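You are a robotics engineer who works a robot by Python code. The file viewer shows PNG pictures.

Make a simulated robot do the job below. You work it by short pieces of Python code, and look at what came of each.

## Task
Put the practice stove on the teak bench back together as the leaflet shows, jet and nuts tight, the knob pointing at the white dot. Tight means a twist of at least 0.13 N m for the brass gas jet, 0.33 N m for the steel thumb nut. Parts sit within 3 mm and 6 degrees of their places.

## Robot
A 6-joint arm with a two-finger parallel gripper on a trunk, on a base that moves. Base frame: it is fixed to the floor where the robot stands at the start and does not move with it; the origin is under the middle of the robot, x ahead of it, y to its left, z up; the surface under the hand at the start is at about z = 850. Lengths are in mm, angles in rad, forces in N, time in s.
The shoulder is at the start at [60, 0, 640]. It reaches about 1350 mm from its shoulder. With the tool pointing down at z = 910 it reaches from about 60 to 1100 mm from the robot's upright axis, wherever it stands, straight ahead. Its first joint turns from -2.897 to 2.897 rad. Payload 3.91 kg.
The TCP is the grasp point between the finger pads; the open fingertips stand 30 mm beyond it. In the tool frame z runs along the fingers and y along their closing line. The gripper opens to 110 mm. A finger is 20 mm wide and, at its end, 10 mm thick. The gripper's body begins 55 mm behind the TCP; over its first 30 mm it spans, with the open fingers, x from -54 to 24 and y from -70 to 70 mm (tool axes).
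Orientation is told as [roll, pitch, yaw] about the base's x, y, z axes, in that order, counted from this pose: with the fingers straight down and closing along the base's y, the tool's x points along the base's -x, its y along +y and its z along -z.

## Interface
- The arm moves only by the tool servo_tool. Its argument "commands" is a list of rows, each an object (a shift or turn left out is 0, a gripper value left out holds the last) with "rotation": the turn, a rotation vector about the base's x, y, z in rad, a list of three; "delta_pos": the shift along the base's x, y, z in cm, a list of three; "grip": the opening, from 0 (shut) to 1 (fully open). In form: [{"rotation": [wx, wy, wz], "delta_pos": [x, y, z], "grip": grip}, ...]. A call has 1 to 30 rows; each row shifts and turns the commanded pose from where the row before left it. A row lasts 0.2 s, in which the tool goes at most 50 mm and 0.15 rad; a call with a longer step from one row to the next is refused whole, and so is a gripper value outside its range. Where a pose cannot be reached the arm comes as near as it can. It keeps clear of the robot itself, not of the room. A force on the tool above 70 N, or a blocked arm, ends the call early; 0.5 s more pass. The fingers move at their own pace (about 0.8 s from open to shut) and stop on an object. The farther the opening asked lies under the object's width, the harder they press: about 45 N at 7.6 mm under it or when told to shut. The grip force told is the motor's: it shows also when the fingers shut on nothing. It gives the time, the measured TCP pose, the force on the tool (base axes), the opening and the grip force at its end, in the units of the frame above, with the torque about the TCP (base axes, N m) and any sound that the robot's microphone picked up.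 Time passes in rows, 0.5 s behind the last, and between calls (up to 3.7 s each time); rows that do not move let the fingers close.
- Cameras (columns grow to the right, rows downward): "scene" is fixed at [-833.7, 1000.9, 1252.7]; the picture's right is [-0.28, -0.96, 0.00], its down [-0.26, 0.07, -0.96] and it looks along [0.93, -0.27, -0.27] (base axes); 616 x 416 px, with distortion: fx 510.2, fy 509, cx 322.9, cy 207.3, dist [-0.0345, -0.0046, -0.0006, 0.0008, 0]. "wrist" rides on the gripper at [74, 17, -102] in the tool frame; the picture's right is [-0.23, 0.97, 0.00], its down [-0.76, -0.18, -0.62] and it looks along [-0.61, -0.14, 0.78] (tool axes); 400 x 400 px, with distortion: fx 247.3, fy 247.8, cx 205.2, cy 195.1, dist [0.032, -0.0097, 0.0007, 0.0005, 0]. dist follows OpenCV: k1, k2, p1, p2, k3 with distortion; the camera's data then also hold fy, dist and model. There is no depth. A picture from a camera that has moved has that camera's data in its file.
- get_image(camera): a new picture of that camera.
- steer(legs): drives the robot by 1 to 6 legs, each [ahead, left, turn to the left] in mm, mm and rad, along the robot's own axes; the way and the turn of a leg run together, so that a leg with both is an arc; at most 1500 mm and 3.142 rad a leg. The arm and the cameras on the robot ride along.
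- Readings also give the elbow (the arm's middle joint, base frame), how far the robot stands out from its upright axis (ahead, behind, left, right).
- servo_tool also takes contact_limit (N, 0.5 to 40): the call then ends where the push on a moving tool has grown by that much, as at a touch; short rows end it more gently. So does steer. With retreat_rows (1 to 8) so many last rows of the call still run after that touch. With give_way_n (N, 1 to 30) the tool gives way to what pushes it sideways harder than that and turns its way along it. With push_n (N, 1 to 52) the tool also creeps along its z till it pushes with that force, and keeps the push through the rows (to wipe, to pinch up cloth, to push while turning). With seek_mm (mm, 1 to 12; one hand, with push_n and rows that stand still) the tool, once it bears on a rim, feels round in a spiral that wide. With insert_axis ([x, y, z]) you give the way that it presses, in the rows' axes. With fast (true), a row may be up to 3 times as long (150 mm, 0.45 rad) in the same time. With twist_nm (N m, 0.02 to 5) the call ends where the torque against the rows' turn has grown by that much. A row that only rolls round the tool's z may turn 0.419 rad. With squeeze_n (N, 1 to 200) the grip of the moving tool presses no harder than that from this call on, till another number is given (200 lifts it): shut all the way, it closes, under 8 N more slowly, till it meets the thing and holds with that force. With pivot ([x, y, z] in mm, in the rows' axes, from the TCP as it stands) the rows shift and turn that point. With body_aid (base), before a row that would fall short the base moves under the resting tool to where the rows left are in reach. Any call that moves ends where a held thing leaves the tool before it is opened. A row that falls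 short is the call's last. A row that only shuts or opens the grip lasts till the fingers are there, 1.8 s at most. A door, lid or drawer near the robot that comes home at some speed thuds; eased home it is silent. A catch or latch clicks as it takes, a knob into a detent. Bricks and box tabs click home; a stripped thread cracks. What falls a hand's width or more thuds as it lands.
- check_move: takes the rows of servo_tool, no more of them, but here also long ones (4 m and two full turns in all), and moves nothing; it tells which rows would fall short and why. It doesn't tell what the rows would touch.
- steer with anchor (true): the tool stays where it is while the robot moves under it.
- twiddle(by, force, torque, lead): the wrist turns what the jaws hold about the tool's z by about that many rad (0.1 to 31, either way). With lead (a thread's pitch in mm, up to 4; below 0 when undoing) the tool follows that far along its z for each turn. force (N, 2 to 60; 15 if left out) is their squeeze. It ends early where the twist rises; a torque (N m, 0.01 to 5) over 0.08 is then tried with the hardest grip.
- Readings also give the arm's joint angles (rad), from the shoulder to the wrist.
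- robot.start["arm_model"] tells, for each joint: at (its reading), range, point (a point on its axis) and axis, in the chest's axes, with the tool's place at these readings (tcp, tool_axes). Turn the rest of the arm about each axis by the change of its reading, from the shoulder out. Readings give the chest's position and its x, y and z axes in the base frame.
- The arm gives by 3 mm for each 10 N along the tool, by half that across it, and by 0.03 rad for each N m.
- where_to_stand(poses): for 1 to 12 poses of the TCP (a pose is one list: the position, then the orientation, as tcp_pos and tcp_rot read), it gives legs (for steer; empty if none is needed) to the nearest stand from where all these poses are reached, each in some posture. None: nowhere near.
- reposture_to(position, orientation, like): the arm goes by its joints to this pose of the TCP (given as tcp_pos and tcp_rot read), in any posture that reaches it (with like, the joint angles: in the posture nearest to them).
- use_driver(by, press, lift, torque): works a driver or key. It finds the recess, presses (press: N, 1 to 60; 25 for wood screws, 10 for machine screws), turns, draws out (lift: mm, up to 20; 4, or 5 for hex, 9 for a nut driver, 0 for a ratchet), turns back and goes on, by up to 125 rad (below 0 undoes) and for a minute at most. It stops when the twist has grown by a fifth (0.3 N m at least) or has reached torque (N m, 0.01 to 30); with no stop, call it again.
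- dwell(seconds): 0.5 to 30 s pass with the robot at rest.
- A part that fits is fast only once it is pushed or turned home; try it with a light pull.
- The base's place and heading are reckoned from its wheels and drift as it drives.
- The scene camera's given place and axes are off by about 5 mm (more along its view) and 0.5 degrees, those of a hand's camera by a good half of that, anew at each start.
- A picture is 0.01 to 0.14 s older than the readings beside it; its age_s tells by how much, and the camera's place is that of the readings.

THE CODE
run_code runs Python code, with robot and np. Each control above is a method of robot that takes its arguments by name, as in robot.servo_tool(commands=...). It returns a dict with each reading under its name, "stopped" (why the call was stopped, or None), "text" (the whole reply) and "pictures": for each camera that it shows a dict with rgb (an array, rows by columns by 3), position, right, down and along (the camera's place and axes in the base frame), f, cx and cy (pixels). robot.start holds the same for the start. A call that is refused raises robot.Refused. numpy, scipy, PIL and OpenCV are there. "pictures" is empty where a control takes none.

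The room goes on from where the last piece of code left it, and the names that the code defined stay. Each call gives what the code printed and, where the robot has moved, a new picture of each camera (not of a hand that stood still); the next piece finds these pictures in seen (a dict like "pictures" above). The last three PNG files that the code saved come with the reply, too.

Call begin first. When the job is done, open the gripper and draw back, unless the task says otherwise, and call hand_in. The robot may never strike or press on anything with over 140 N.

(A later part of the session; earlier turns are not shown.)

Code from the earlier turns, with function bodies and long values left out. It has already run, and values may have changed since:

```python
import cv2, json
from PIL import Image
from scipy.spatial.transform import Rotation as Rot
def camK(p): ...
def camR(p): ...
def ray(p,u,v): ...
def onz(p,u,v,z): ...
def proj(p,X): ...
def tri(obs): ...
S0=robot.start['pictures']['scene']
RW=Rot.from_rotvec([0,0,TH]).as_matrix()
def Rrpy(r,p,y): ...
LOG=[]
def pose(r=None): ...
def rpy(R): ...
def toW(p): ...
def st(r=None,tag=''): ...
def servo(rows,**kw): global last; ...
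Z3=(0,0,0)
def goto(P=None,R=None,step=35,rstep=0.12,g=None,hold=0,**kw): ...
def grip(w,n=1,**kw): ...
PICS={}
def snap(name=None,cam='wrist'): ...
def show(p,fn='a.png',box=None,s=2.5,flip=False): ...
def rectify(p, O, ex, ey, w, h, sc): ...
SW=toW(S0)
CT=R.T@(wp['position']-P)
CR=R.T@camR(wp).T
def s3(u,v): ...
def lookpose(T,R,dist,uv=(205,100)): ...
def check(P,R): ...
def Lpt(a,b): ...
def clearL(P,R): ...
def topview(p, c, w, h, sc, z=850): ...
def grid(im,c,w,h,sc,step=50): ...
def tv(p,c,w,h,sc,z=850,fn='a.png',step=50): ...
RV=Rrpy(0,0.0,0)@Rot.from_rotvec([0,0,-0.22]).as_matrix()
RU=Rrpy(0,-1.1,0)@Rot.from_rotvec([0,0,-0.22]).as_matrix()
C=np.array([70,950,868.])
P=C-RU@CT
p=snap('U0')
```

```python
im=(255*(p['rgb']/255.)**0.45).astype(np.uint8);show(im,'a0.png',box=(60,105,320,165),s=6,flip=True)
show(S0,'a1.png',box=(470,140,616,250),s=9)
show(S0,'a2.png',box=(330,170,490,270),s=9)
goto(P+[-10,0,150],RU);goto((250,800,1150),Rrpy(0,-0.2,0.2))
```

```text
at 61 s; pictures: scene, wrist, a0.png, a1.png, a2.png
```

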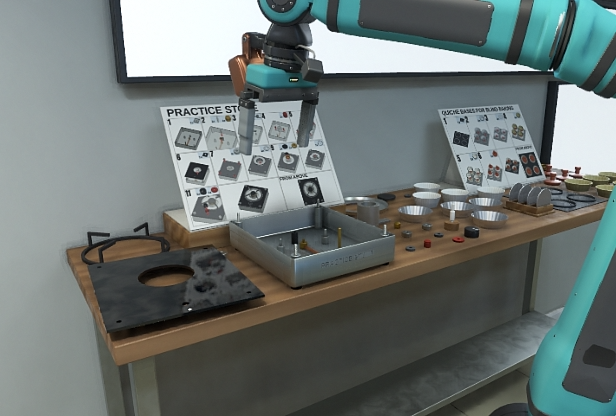

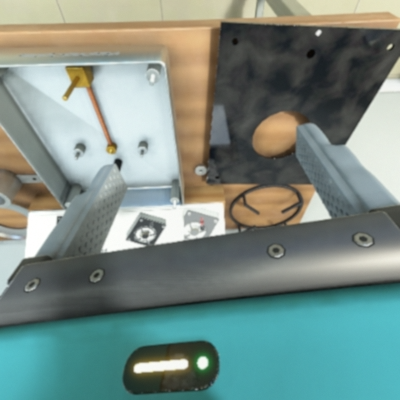

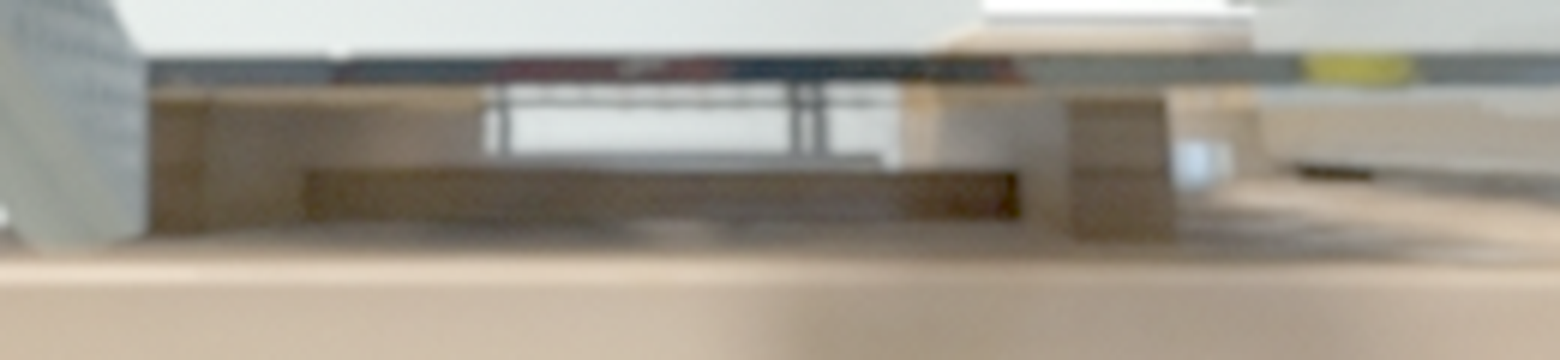

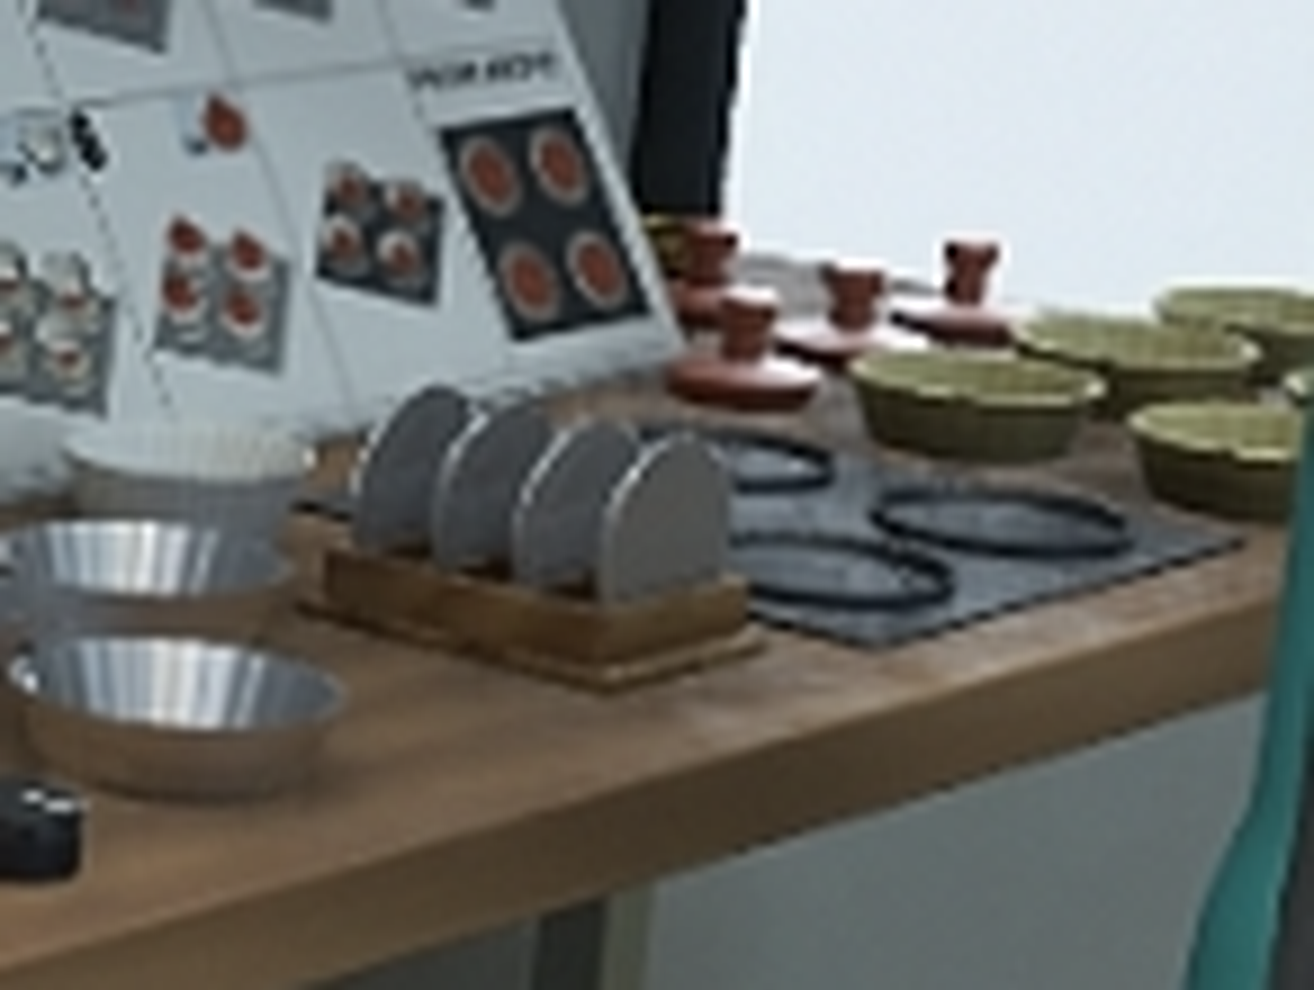

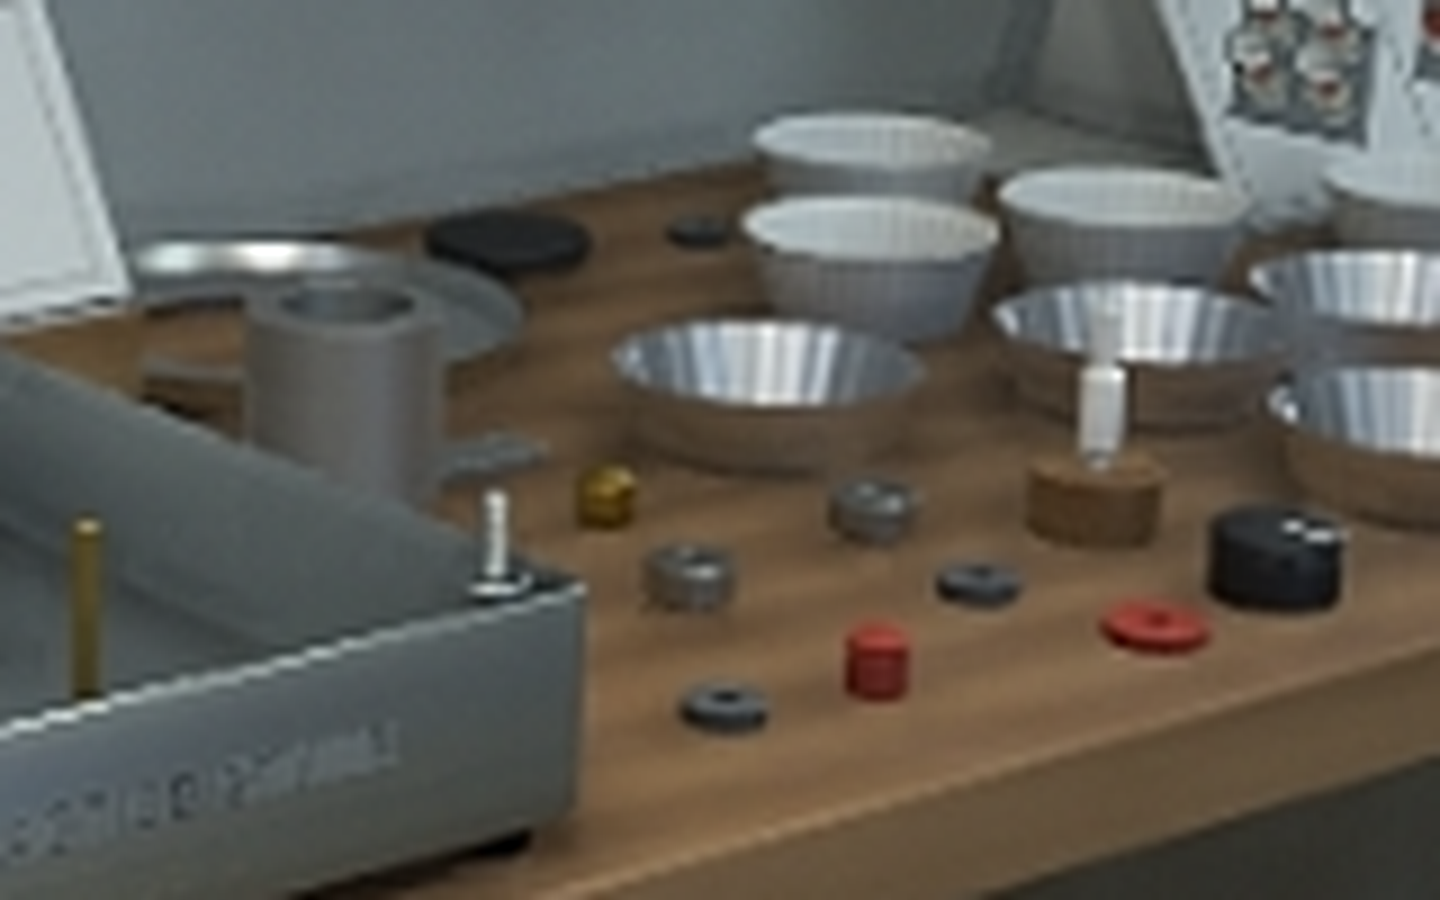

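```python
print(onz(SW,543.5,169,855))
goto((330,560,1180),Rrpy(0,0,0.22))
last=robot.steer(legs=[[0,-900,0]]);st();print(last['robot x, y, heading'],RW.T@np.array(last['chest position']))
```

```text
[ 665.389 -639.268  855.   ]
 P [ 351.7 -324.1 1181.3] rpy [-0.004  0.001  0.229] F [-0.1  0.  -0.2] M [-0.02  0.02  0.03] w 110.1 gf 0.1 j7 -0.194 stop None []
[-19.8, -363.8, 0.351] [ -73.747 -338.325  639.4  ]
at 69 s; pictures: scene, wrist
```

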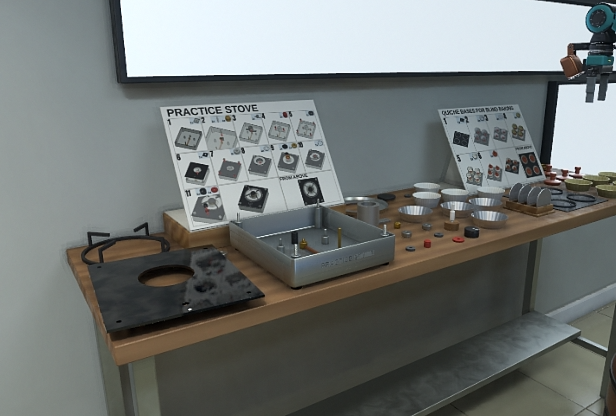

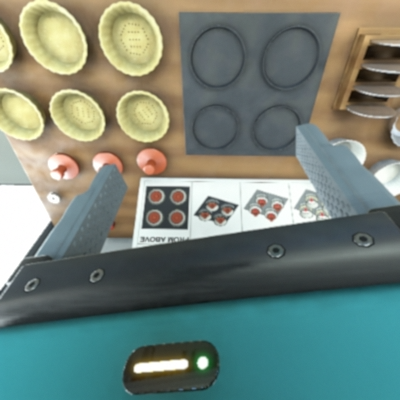

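```python
c=(660,-640)
P=np.array([590,-640,1100.]);print(check(P,RV))
goto((400,-640,1160),RV);goto(P,RV);st()
p=snap('V8');tv(p,c,450,330,3)
```

```text
every row is in reach
 P [ 586.4 -637.8 1097.7] rpy [-0.003 -0.001  0.218] F [ 0.6  1.1 -0.1] M [ 0.01 -0.03  0.  ] w 110.1 gf 0.1 j7 -0.642 stop None ["joints allow a turn about the tool's z of: [3.665, -2.269]"]
at 74 s; pictures: scene, wrist, a.png
```

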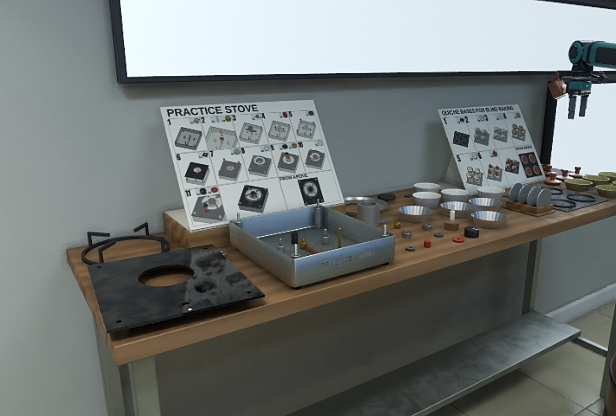

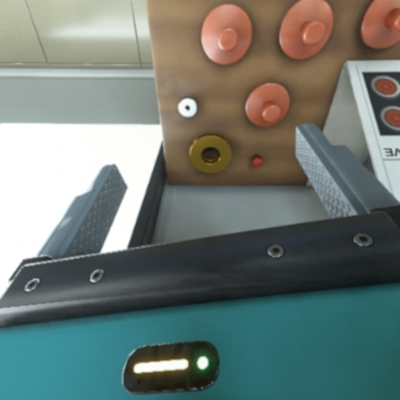

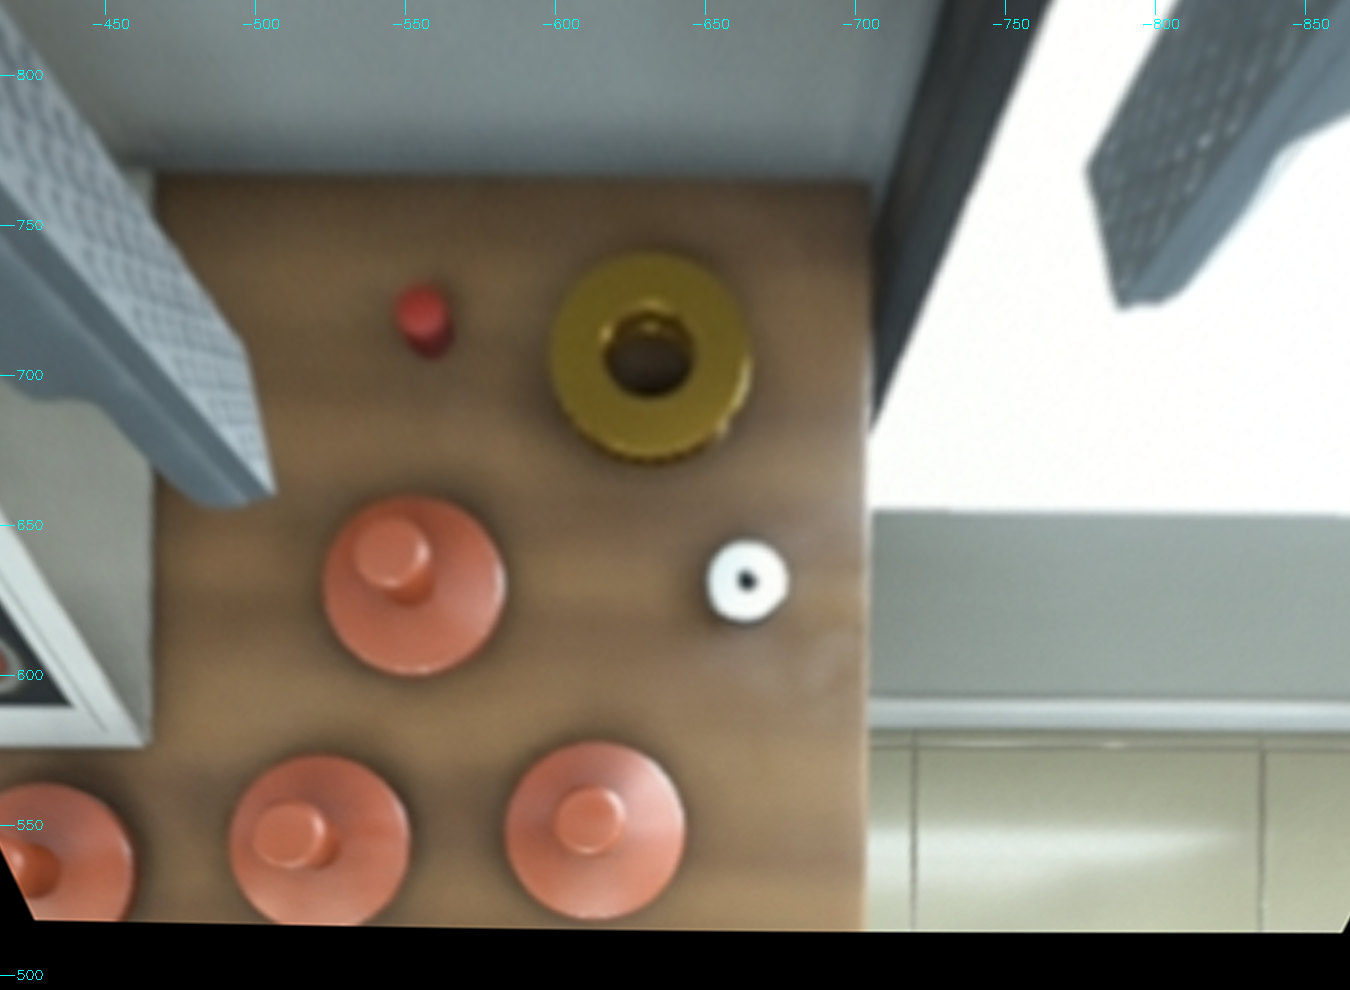

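```python
goto((450,-300,1200),Rrpy(0,0,0.5));st()
q=snap('Sg','scene');P,R=pose()
c=proj(q,P)[0];print(c)
b=(int(c[0])-45,max(0,int(c[1])-75),min(616,int(c[0])+45),int(c[1])+20);s=11
im=np.array(Image.fromarray(q['rgb'][b[1]:b[3],b[0]:b[2]]).resize(((b[2]-b[0])*s,(b[3]-b[1])*s),Image.LANCZOS))
for x in range(-150,151,50):
    for z in range(-250,51,50):
        u=(proj(q,P+R@[x,0,z])[0]-b[:2]+.5)*s
        cv2.circle(im,(int(u[0]),int(u[1])),3,(255,0,0),-1);cv2.putText(im,'%d,%d'%(x,z),(int(u[0]),int(u[1])),0,0.4,(255,0,0),1)
Image.fromarray(im).save('a.png')
```

```text
P [ 449.9 -301.4 1202.6] rpy [-0.002  0.001  0.507] F [ 0.  -0.9 -0.1] M [ 0.01  0.03 -0.02] w 110.1 gf 0.1 j7 -0.433 stop None ["joints allow a turn about the tool's z of: [3.142, -2.269]"]
[555.721  82.726]
at 77 s; pictures: scene, wrist, a.png
```

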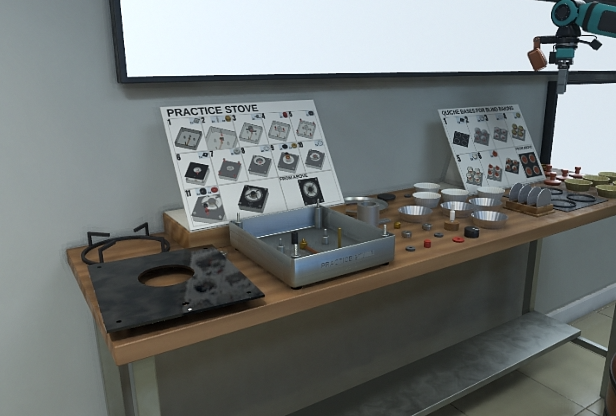

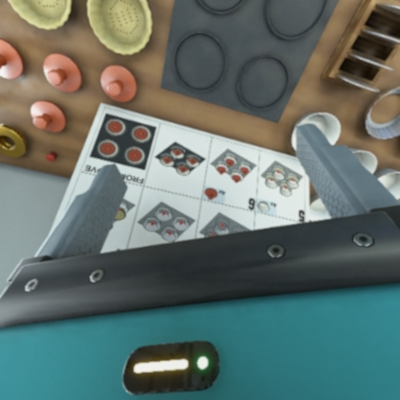

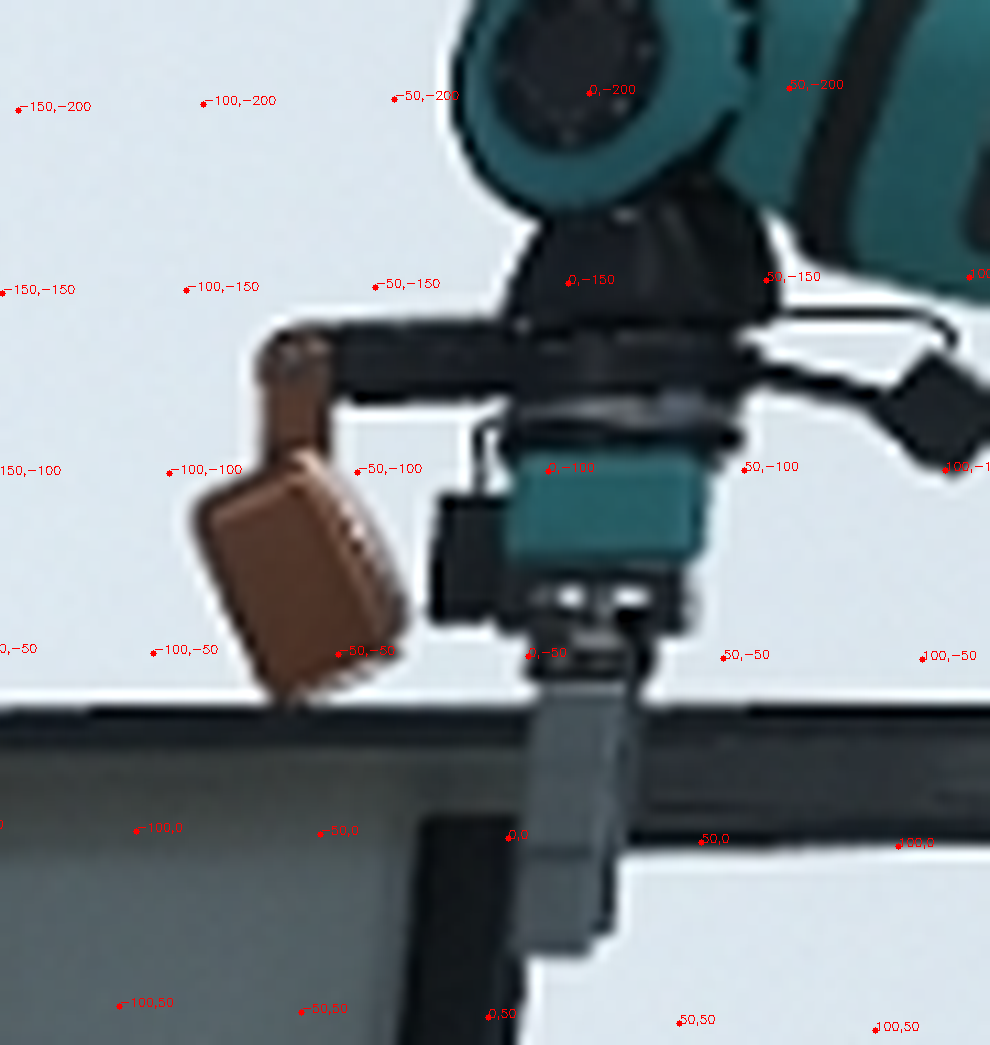

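```python
BODY=np.array([[x,y,z] for x,z in((-107,-90),(-80,-36),(-50,-52),(-93,-140)) for y in(-40,40)]+[[x,y,z] for x,z in((-54,-55),(24,-55),(-54,-85),(24,-85)) for y in(-70,70)]+[[x,y,z] for x,z in((100,-115),(70,-95),(90,-98)) for y in(0,35)],float)
def ext(P,R):
    X=np.array(P)+BODY@R.T; return X.min(0).round(0),X.max(0).round(0)
Rd=Rrpy(0,0,0)
goto((450,-640,1150),Rd,g=70);goto((610,-660,990),Rd);st();print(ext(*pose()))
p1=snap('N1')
goto((630,-664,930),Rd);st();print(ext(*pose()))
p2=snap('N2')
tv(p1,(660,-630),200,160,6,z=862,fn='a0.png',step=10);tv(p2,(660,-630),200,160,6,z=862,fn='a1.png',step=10)
```

```text
P [ 607.8 -656.9  991.9] rpy [-0.004 -0.001  0.006] F [-0.4 -0.5  0.2] M [ 0.02 -0.02 -0.04] w 69.8 gf 0.0 j7 -0.442 stop None ["joints allow a turn about the tool's z of: [3.316, -2.443]"]
(array([ 507., -727., 1028.]), array([ 715., -586., 1132.]))
 P [ 629.8 -664.9  929.5] rpy [ 0.006 -0.004 -0.003] F [-0.4  0.3  0.8] M [ 0.02 -0.02  0.01] w 69.8 gf 0.2 j7 -0.433 stop None ["joints allow a turn about the tool's z of: [3.316, -2.443]"]
(array([ 529., -736.,  966.]), array([ 737., -595., 1070.]))
at 84 s; pictures: scene, wrist, a0.png, a1.png
```

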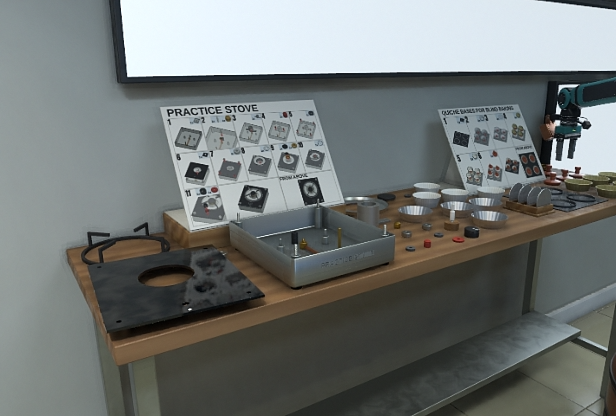

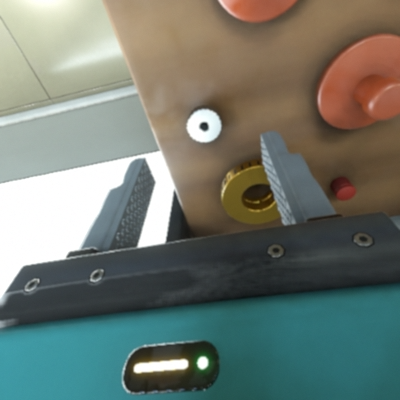

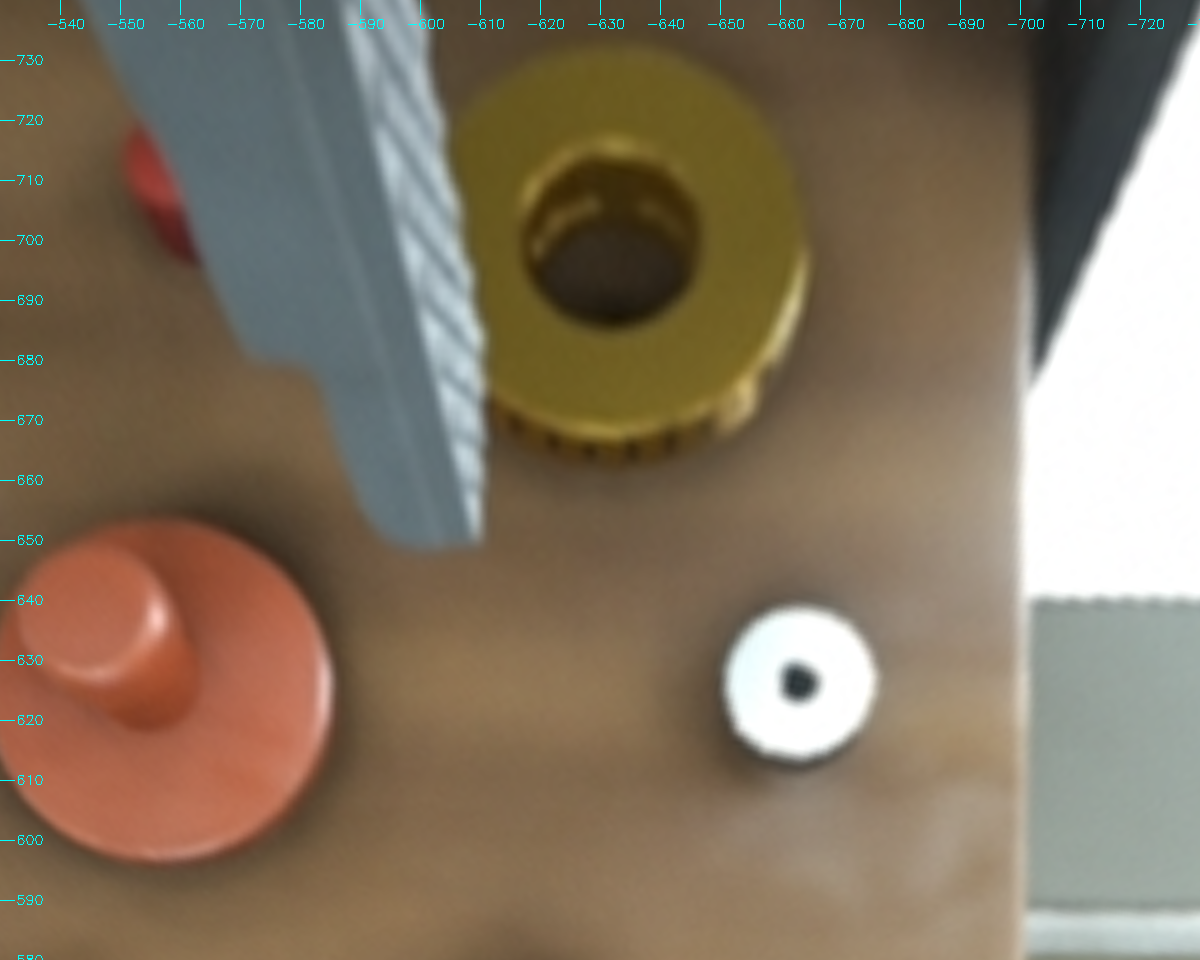

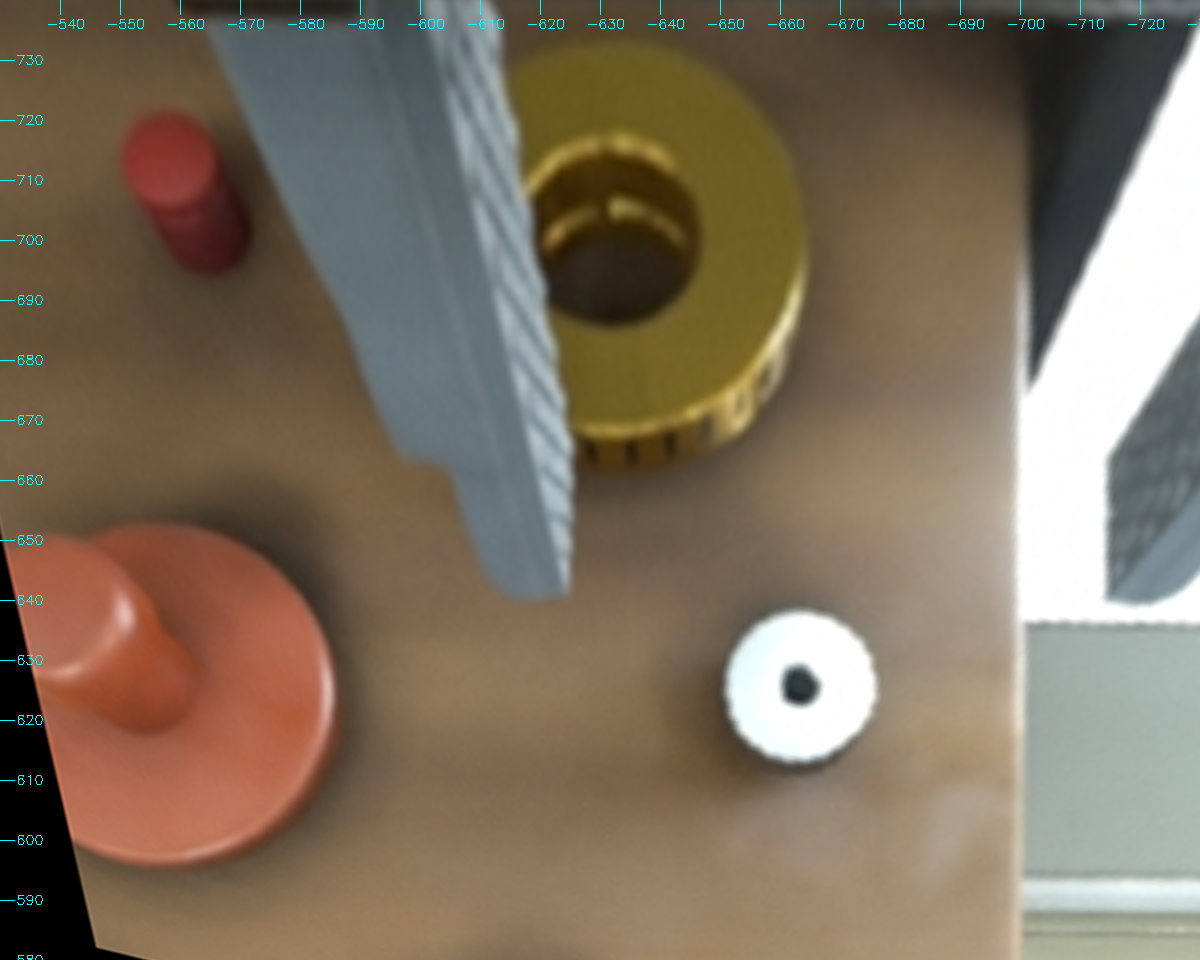

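```python
def settle(P,R,tol=0.35,rtol=0.004,n=3,**kw):
    for i in range(n):
        Pc,Rc=pose()
        if np.linalg.norm(np.array(P)-Pc)<tol and np.linalg.norm(Rot.from_matrix(R@Rc.T).as_rotvec())<rtol: break
        goto(P,R,**kw)
def down(dz,lim=3,stp=1.0,g=None,dirv=(0,0,-1),**kw):
    n=int(np.ceil(abs(dz)/stp)); n=min(n,30)
    return servo([(np.array(dirv,float)*dz/n,Z3,g)]*n,contact_limit=lim,**kw)
goto((626,-663.3,900),Rd,g=44);st()
for i in range(3):
    goto((626,-663.3,900),Rd);st()
down(26,lim=3,stp=1.0);st()
p3=snap('N3')
```

```text
P [ 627.  -662.7  899. ] rpy [-0.001  0.001 -0.002] F [-0.9 -0.8  1.1] M [0.02 0.03 0.01] w 43.6 gf 0.1 j7 -0.429 stop None ["joints allow a turn about the tool's z of: [3.316, -2.443]"]
 P [ 625.1 -662.7  900.7] rpy [-0.001  0.001 -0.002] F [ 0.3  0.5 -0.1] M [-0.01  0.    0.02] w 43.6 gf 0.0 j7 -0.431 stop None ["joints allow a turn about the tool's z of: [3.316, -2.443]"]
 P [ 627.4 -664.4  899.1] rpy [-0.001  0.004  0.007] F [ 0.8  0.1 -0.1] M [-0.02  0.02 -0.04] w 43.6 gf 0.1 j7 -0.44 stop None ["joints allow a turn about the tool's z of: [3.316, -2.443]"]
 P [ 625.9 -662.7  900.8] rpy [-0.005 -0.005 -0.003] F [ 0.9 -1.  -0.4] M [ 0.03  0.01 -0.01] w 43.6 gf 0.0 j7 -0.429 stop None ["joints allow a turn about the tool's z of: [3.316, -2.443]"]
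 P [ 625.3 -663.2  879.9] rpy [-0.004 -0.003 -0.003] F [ 0.2  0.2 -0.5] M [-0.01  0.03  0.01] w 43.6 gf 0.0 j7 -0.431 stop stopped in row 23: the force on the tool changed by as much as was asked; the commanded pose now lies on the row's line, as far along as the tool got ["joints allow a turn about the tool's z of: [3.316, -2.443]", "stopped in row 23: the force on the tool changed by as much as was asked; the commanded pose now lies on the row's line, as far along as the tool got"]
at 92 s; pictures: scene, wrist
```

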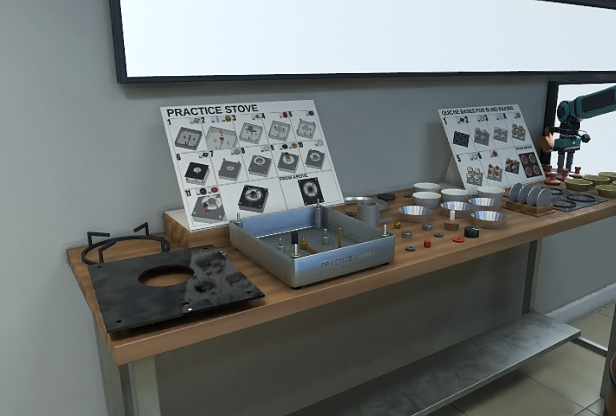

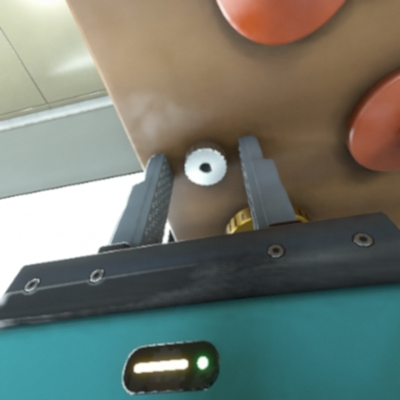

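```python
for k in ('N1','N2','N3','V8','V4'):
    p=PICS[k];P,R=p['tcp'];print(k,R.T@(p['position']-P),Rot.from_matrix(R.T@camR(p).T@CR.T).as_rotvec())
class EE: pass
E=EE();E.P,E.R=pose();E.n=np.ones(3);E.nr=1;E.res=[]
def resetE():
    E.P,E.R=pose();E.n=np.ones(3);E.nr=1
def updE(r,NMAX=10):
    P,R=pose(r);F=np.linalg.norm(r['force'])
    dP=P-E.P;dw=Rot.from_matrix(R@E.R.T).as_rotvec();E.res.append(np.r_[dP,dw])
    if E.free:
        E.P=E.P+dP/(E.n+1);E.n=np.minimum(E.n+1,NMAX)
        E.R=Rot.from_rotvec(dw/(E.nr+1)).as_matrix()@E.R;E.nr=min(E.nr+1,NMAX)
E.free=True
def servo(rows,upd=True,**kw):
    global last
    cm=[]
    for dp,w,g in rows:
        c={'delta_pos':[float(x) for x in RW@np.array(dp,float)/10],'rotation':[float(x) for x in RW@np.array(w,float)]}
        if g is not None: c['grip']=float(np.clip(g/110.,0,1))
        cm.append(c)
    piv=np.array(kw.get('pivot',Z3),float)
    for k in('insert_axis','pivot'):
        if k in kw: kw[k]=[float(x) for x in RW@np.array(kw[k],float)]
    last=robot.servo_tool(commands=cm,**kw); LOG.append(last['text'])
    P0,Rs=E.P.copy(),E.R.copy()
    P=P0+piv;R=Rs;pt=Rs.T@piv
    for dp,w,g in rows:
        P=P+np.array(dp,float);R=Rot.from_rotvec(np.array(w,float)).as_matrix()@R
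    P=P-R@pt
    Pm,Rm=pose()
    if any(k in kw for k in('push_n','give_way_n','seek_mm')) or 'out of reach' in last['text']:
        resetE()
    elif last['stopped']:
        d=P-P0;w=Rot.from_matrix(R@Rs.T).as_rotvec()
        if np.linalg.norm(w)>0.05:
            t=Rot.from_matrix(Rm@Rs.T).as_rotvec()@w/(w@w);E.nr=1
        elif np.linalg.norm(d)>0:
            t=(Pm-P0)@d/(d@d)
        else: t=0
        E.P=P0+t*d;E.R=Rot.from_rotvec(w*t).as_matrix()@Rs
        if np.linalg.norm(d)>0: E.n=np.where(np.abs(d)/np.linalg.norm(d)>0.3,1,E.n)
    else:
        E.P,E.R=P,R
        moved=any(np.linalg.norm(dp)>0 or np.linalg.norm(w)>0 for dp,w,g in rows)
        if upd and moved and np.linalg.norm(np.array(last['force'])-[0,0,-E.load])<3: updE(last)
    return last
E.load=0
def goto(P=None,R=None,step=35,rstep=0.12,g=None,hold=1,**kw):
    P0,Rc=E.P,E.R
    P=P0 if P is None else np.array(P,float); R=Rc if R is None else R
    dp=P-P0; w=Rot.from_matrix(R@Rc.T).as_rotvec()
    n=int(max(1,np.ceil(np.linalg.norm(dp)/step),np.ceil(np.linalg.norm(w)/rstep)))
    rows=[(dp/n,w/n,g)]*n+[(Z3,Z3,g)]*hold
    for i in range(0,len(rows),30):
        r=servo(rows[i:i+30],**kw)
        if r['stopped'] or 'out of reach' in r['text']: print('STOPPED',r['stopped'],'out of reach' in r['text']); break
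    return r
def rel(dp,**kw): return goto(E.P+np.array(dp,float),**kw)
def st(tag=''):
    r=last;P,R=pose(r)
    extra=[l for l in r['text'].split('\n') if not any(l.startswith(k) for k in('clock','tcp_','force:','moment','width','gripper_force','joint a','elbow','robot x','stands','chest','joints allow'))]
    print(tag,'E',E.P.round(1),rpy(E.R).round(3),'| meas',P.round(1),rpy(R).round(3),'F',(RW.T@np.array(r['force'])).round(1),'M',(RW.T@np.array(r['moment'])).round(2),'w',r['width'],'gf',r['gripper_force'],'j7',r['joint angles'][-1],[e[:170] for e in extra])
rel((0,0,1.5));st()
grip(0,squeeze_n=15);st()
rel((0,0,40),step=15);st()
p=snap('N4');show(p,box=(130,110,290,250),s=6)
```

```text
N1 [  73.712   18.321 -102.248] [ 0.002  0.    -0.002]
N2 [  73.983   18.708 -101.986] [ 0.002  0.    -0.002]
N3 [  74.276   16.805 -101.391] [ 0.001 -0.001 -0.002]
V8 [  73.204   17.341 -100.826] [ 0.001  0.    -0.003]
V4 [  72.695   17.846 -103.135] [ 0.001  0.    -0.002]
 E [ 624.9 -663.6  881.4] [-0.004 -0.004 -0.003] | meas [ 624.4 -663.9  881.4] [-0.005 -0.005 -0.003] F [-0.8 -1.   1. ] M [ 0.    0.03 -0.02] w 43.6 gf 0.1 j7 -0.431 []
 E [ 624.9 -663.6  881.4] [-0.004 -0.004 -0.003] | meas [ 624.4 -663.9  881.3] [-0.005 -0.007 -0.002] F [-0.7 -0.1 -0.4] M [0.03 0.02 0.  ] w 24.4 gf 12.5 j7 -0.431 ['mean force: [0.26, -0.04, 0.01]']
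 E [ 624.9 -663.6  921.5] [-0.005 -0.005 -0.003] | meas [ 625.  -663.8  921.8] [-0.005 -0.007 -0.002] F [-0.9  0.3 -0.5] M [ 0.01 -0.    0.02] w 24.4 gf 12.7 j7 -0.431 []
at 96 s; pictures: scene, wrist, a.png
```

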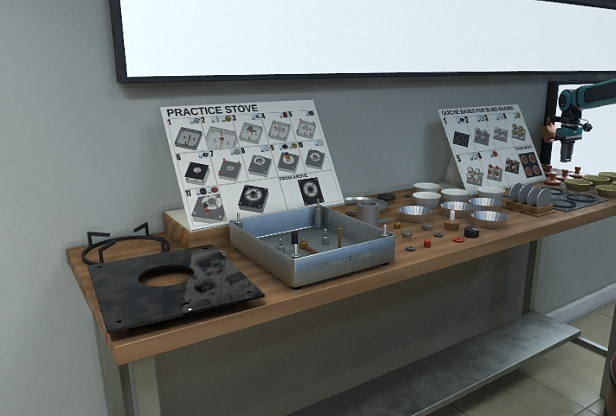

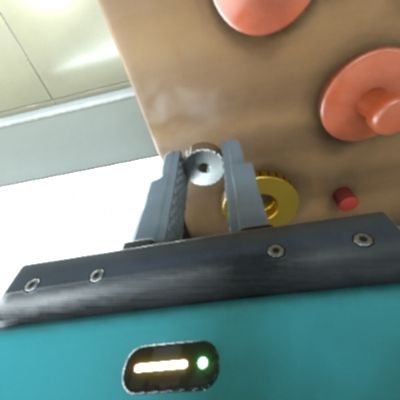

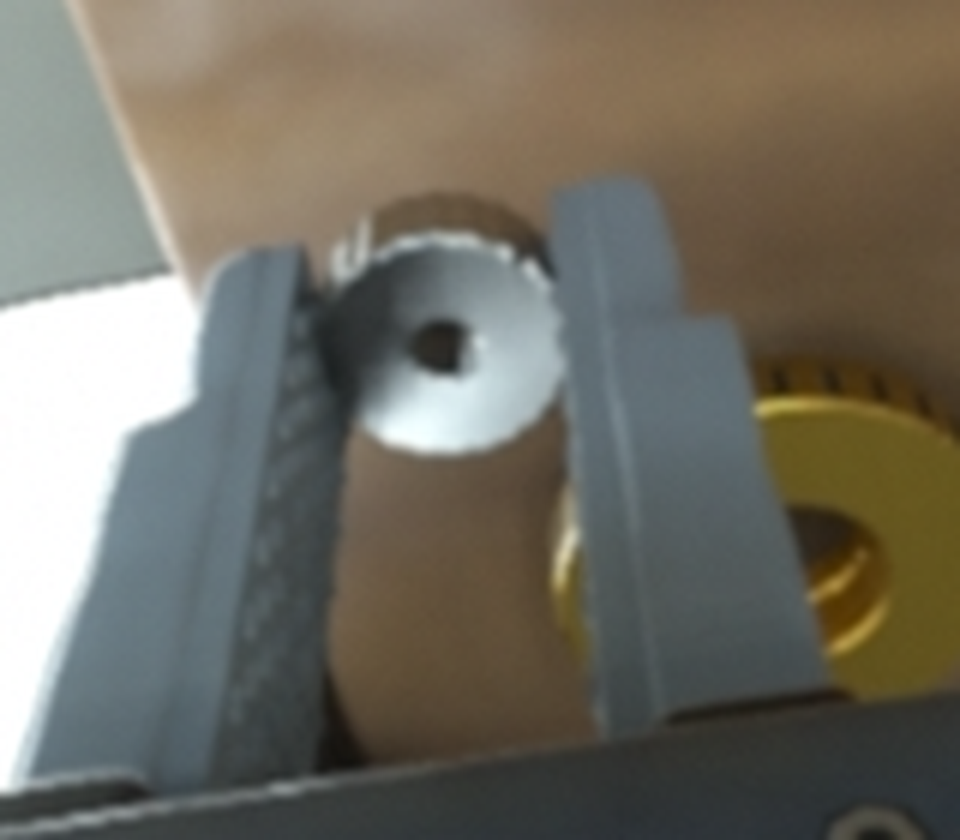

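```python
def snap(name=None,cam='wrist'):
    r=robot.get_image(camera=cam)
    p=toW(r['pictures'][cam])
    p['tcp']=pose();p['E']=(E.P.copy(),E.R.copy());p['q']=np.array(last['joint angles']);p['w']=last['width']
    if name: PICS[name]=p
    return p
goto((600,-660,1030),Rd);goto((400,-600,1030),Rd);goto((300,25,1030),Rd);st()
p=snap('R0');tv(p,(350,25),260,220,4,step=10)
```

```text
E [ 300.1   24.7 1030.1] [ 0.  0. -0.] | meas [ 300.4   23.4 1030.4] [ 0.003  0.001 -0.   ] F [-0.4 -0.1 -0.1] M [ 0.02 -0.01 -0.01] w 24.4 gf 12.3 j7 0.771 []
at 104 s; pictures: scene, wrist, a.png
```

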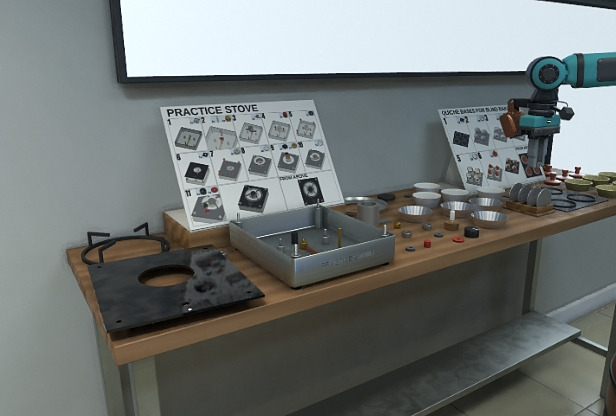

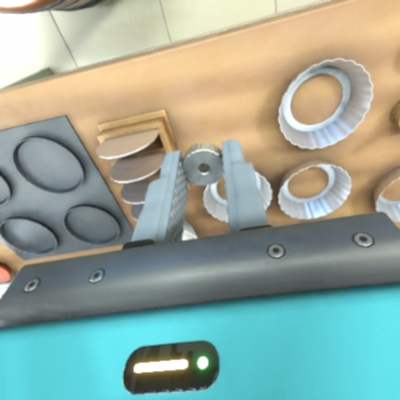

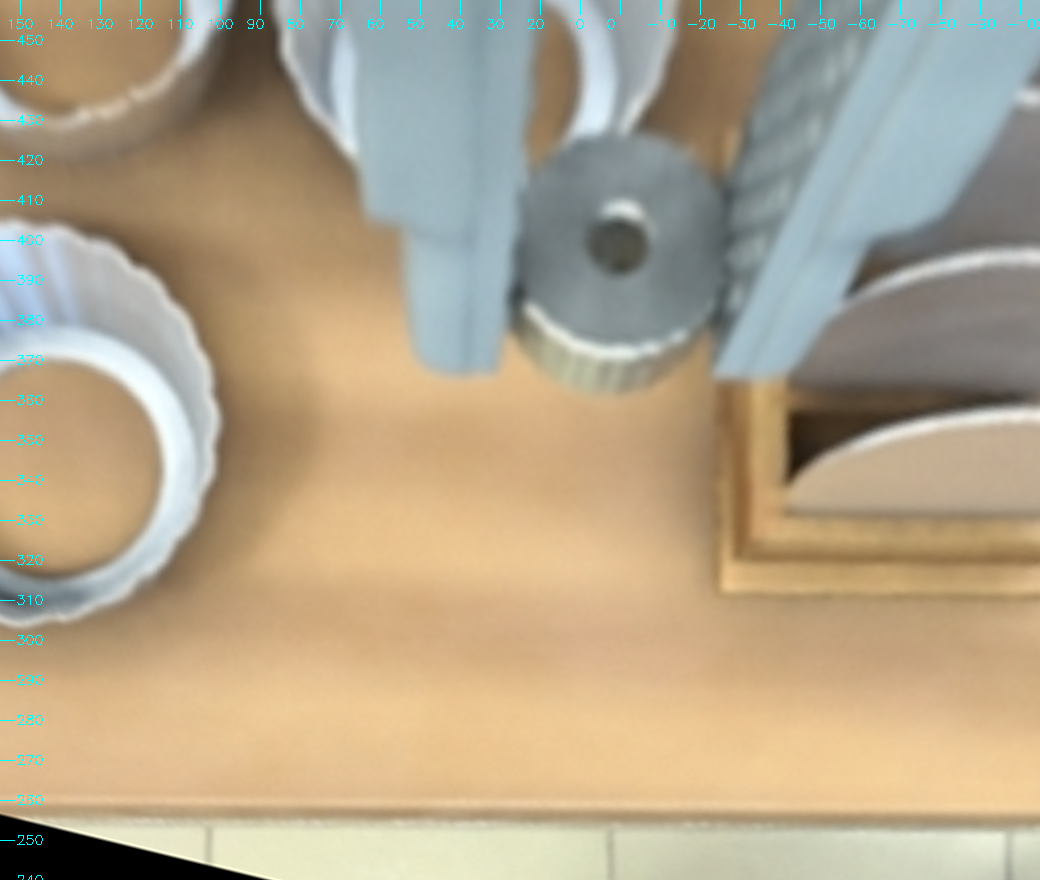

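```python
goto((290,66,900),Rd);down(22,lim=2.5);st()
grip(36);st();rel((0,0,150));
Rt=Rrpy(0,-0.66,0)
goto((400,-500,1060),Rd,g=60);goto((600,-575,1020),Rt);st();print(ext(E.P,E.R))
goto((670,-560,940),Rt);st();print(ext(E.P,E.R))
p=snap('C1');tv(p,(700,-590),200,160,6,z=866,step=10)
```

```text
E [289.9  66.1 881.3] [ 0. -0.  0.] | meas [289.7  66.9 881.3] [ 0.003  0.001 -0.   ] F [-0.4  0.3  1.7] M [0.   0.   0.02] w 24.4 gf 13.2 j7 0.841 ["stopped in row 22: the force on the tool changed by as much as was asked; the commanded pose now lies on the row's line, as far along as the tool got"]
 E [289.9  66.1 881.3] [ 0. -0.  0.] | meas [290.1  66.9 880.9] [ 0.005  0.002 -0.002] F [ 0.4  1.5 -0.2] M [ 0.02  0.   -0.03] w 36.0 gf 0.1 j7 0.841 ['mean force: [0.13, 0.1, 0.36]']
 E [ 600.1 -575.2 1019.9] [ 0.   -0.66 -0.  ] | meas [ 601.1 -577.1 1019.6] [ 0.003 -0.655 -0.002] F [ 0.2  0.6 -0.3] M [-0.01  0.    0.03] w 60.1 gf 0.0 j7 -0.572 []
(array([ 451., -645., 1042.]), array([ 641., -505., 1188.]))
 E [ 670.2 -560.1  939.9] [-0.   -0.66  0.  ] | meas [ 672.4 -561.6  939.6] [ 0.    -0.658  0.001] F [-0.4  0.4  0.4] M [ 0.04 -0.   -0.03] w 60.1 gf 0.1 j7 -0.55 []
(array([ 521., -630.,  962.]), array([ 711., -490., 1108.]))
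at 121 s; pictures: scene, wrist, a.png
```

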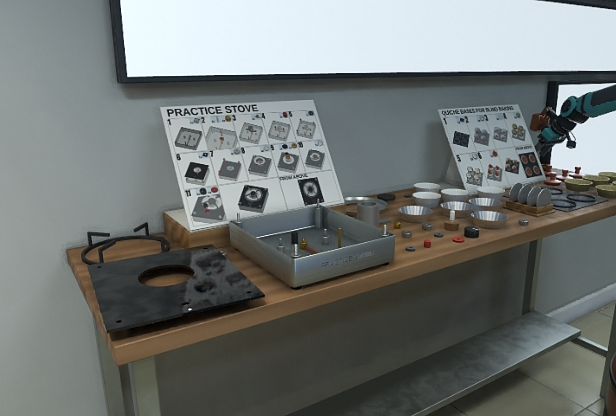

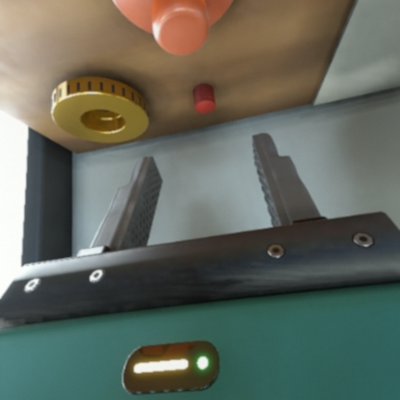

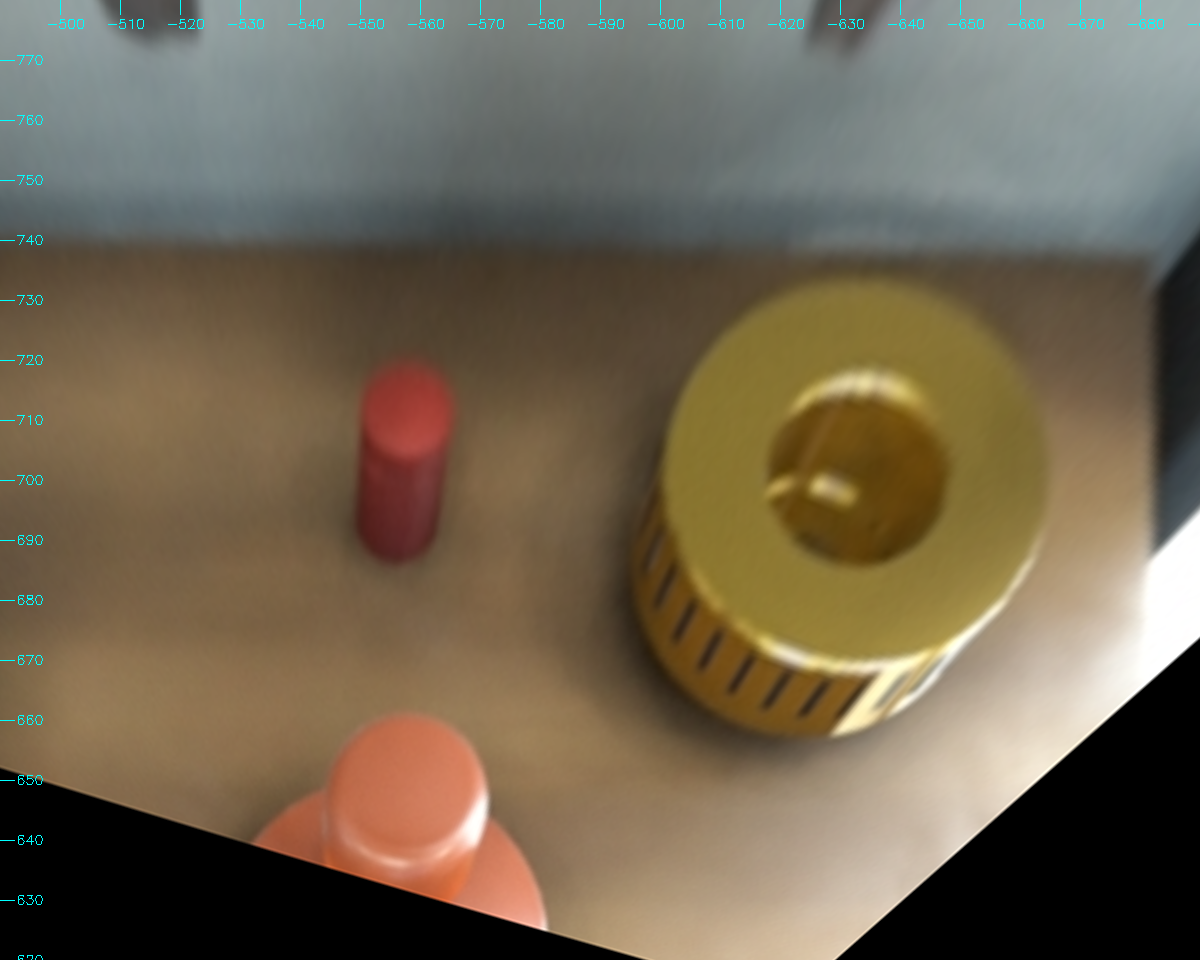

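```python
Rt=Rrpy(0,-0.57,0)
goto((698.5,-557,915),Rt,g=36,step=15,contact_limit=4);st();print(ext(E.P,E.R))
down(31.5,lim=3,stp=1.5);st()
p=snap('C2');show(p,box=(130,110,290,250),s=6)
```

```text
E [ 698.5 -557.2  914.8] [ 0.    -0.569 -0.   ] | meas [ 698.5 -559.3  913.6] [ 0.004 -0.564 -0.003] F [-0.9  0.1  0.1] M [-0.01 -0.01  0.  ] w 36.3 gf 0.2 j7 -0.464 []
(array([ 552., -627.,  948.]), array([ 746., -487., 1083.]))
 E [ 698.6 -557.3  883.2] [ 0.001 -0.569 -0.001] | meas [ 699.1 -558.1  882.5] [ 0.003 -0.565 -0.003] F [ 0.3 -0.2 -0.1] M [-0.03 -0.01  0.02] w 36.3 gf 0.1 j7 -0.485 []
at 128 s; pictures: scene, wrist, a.png
```

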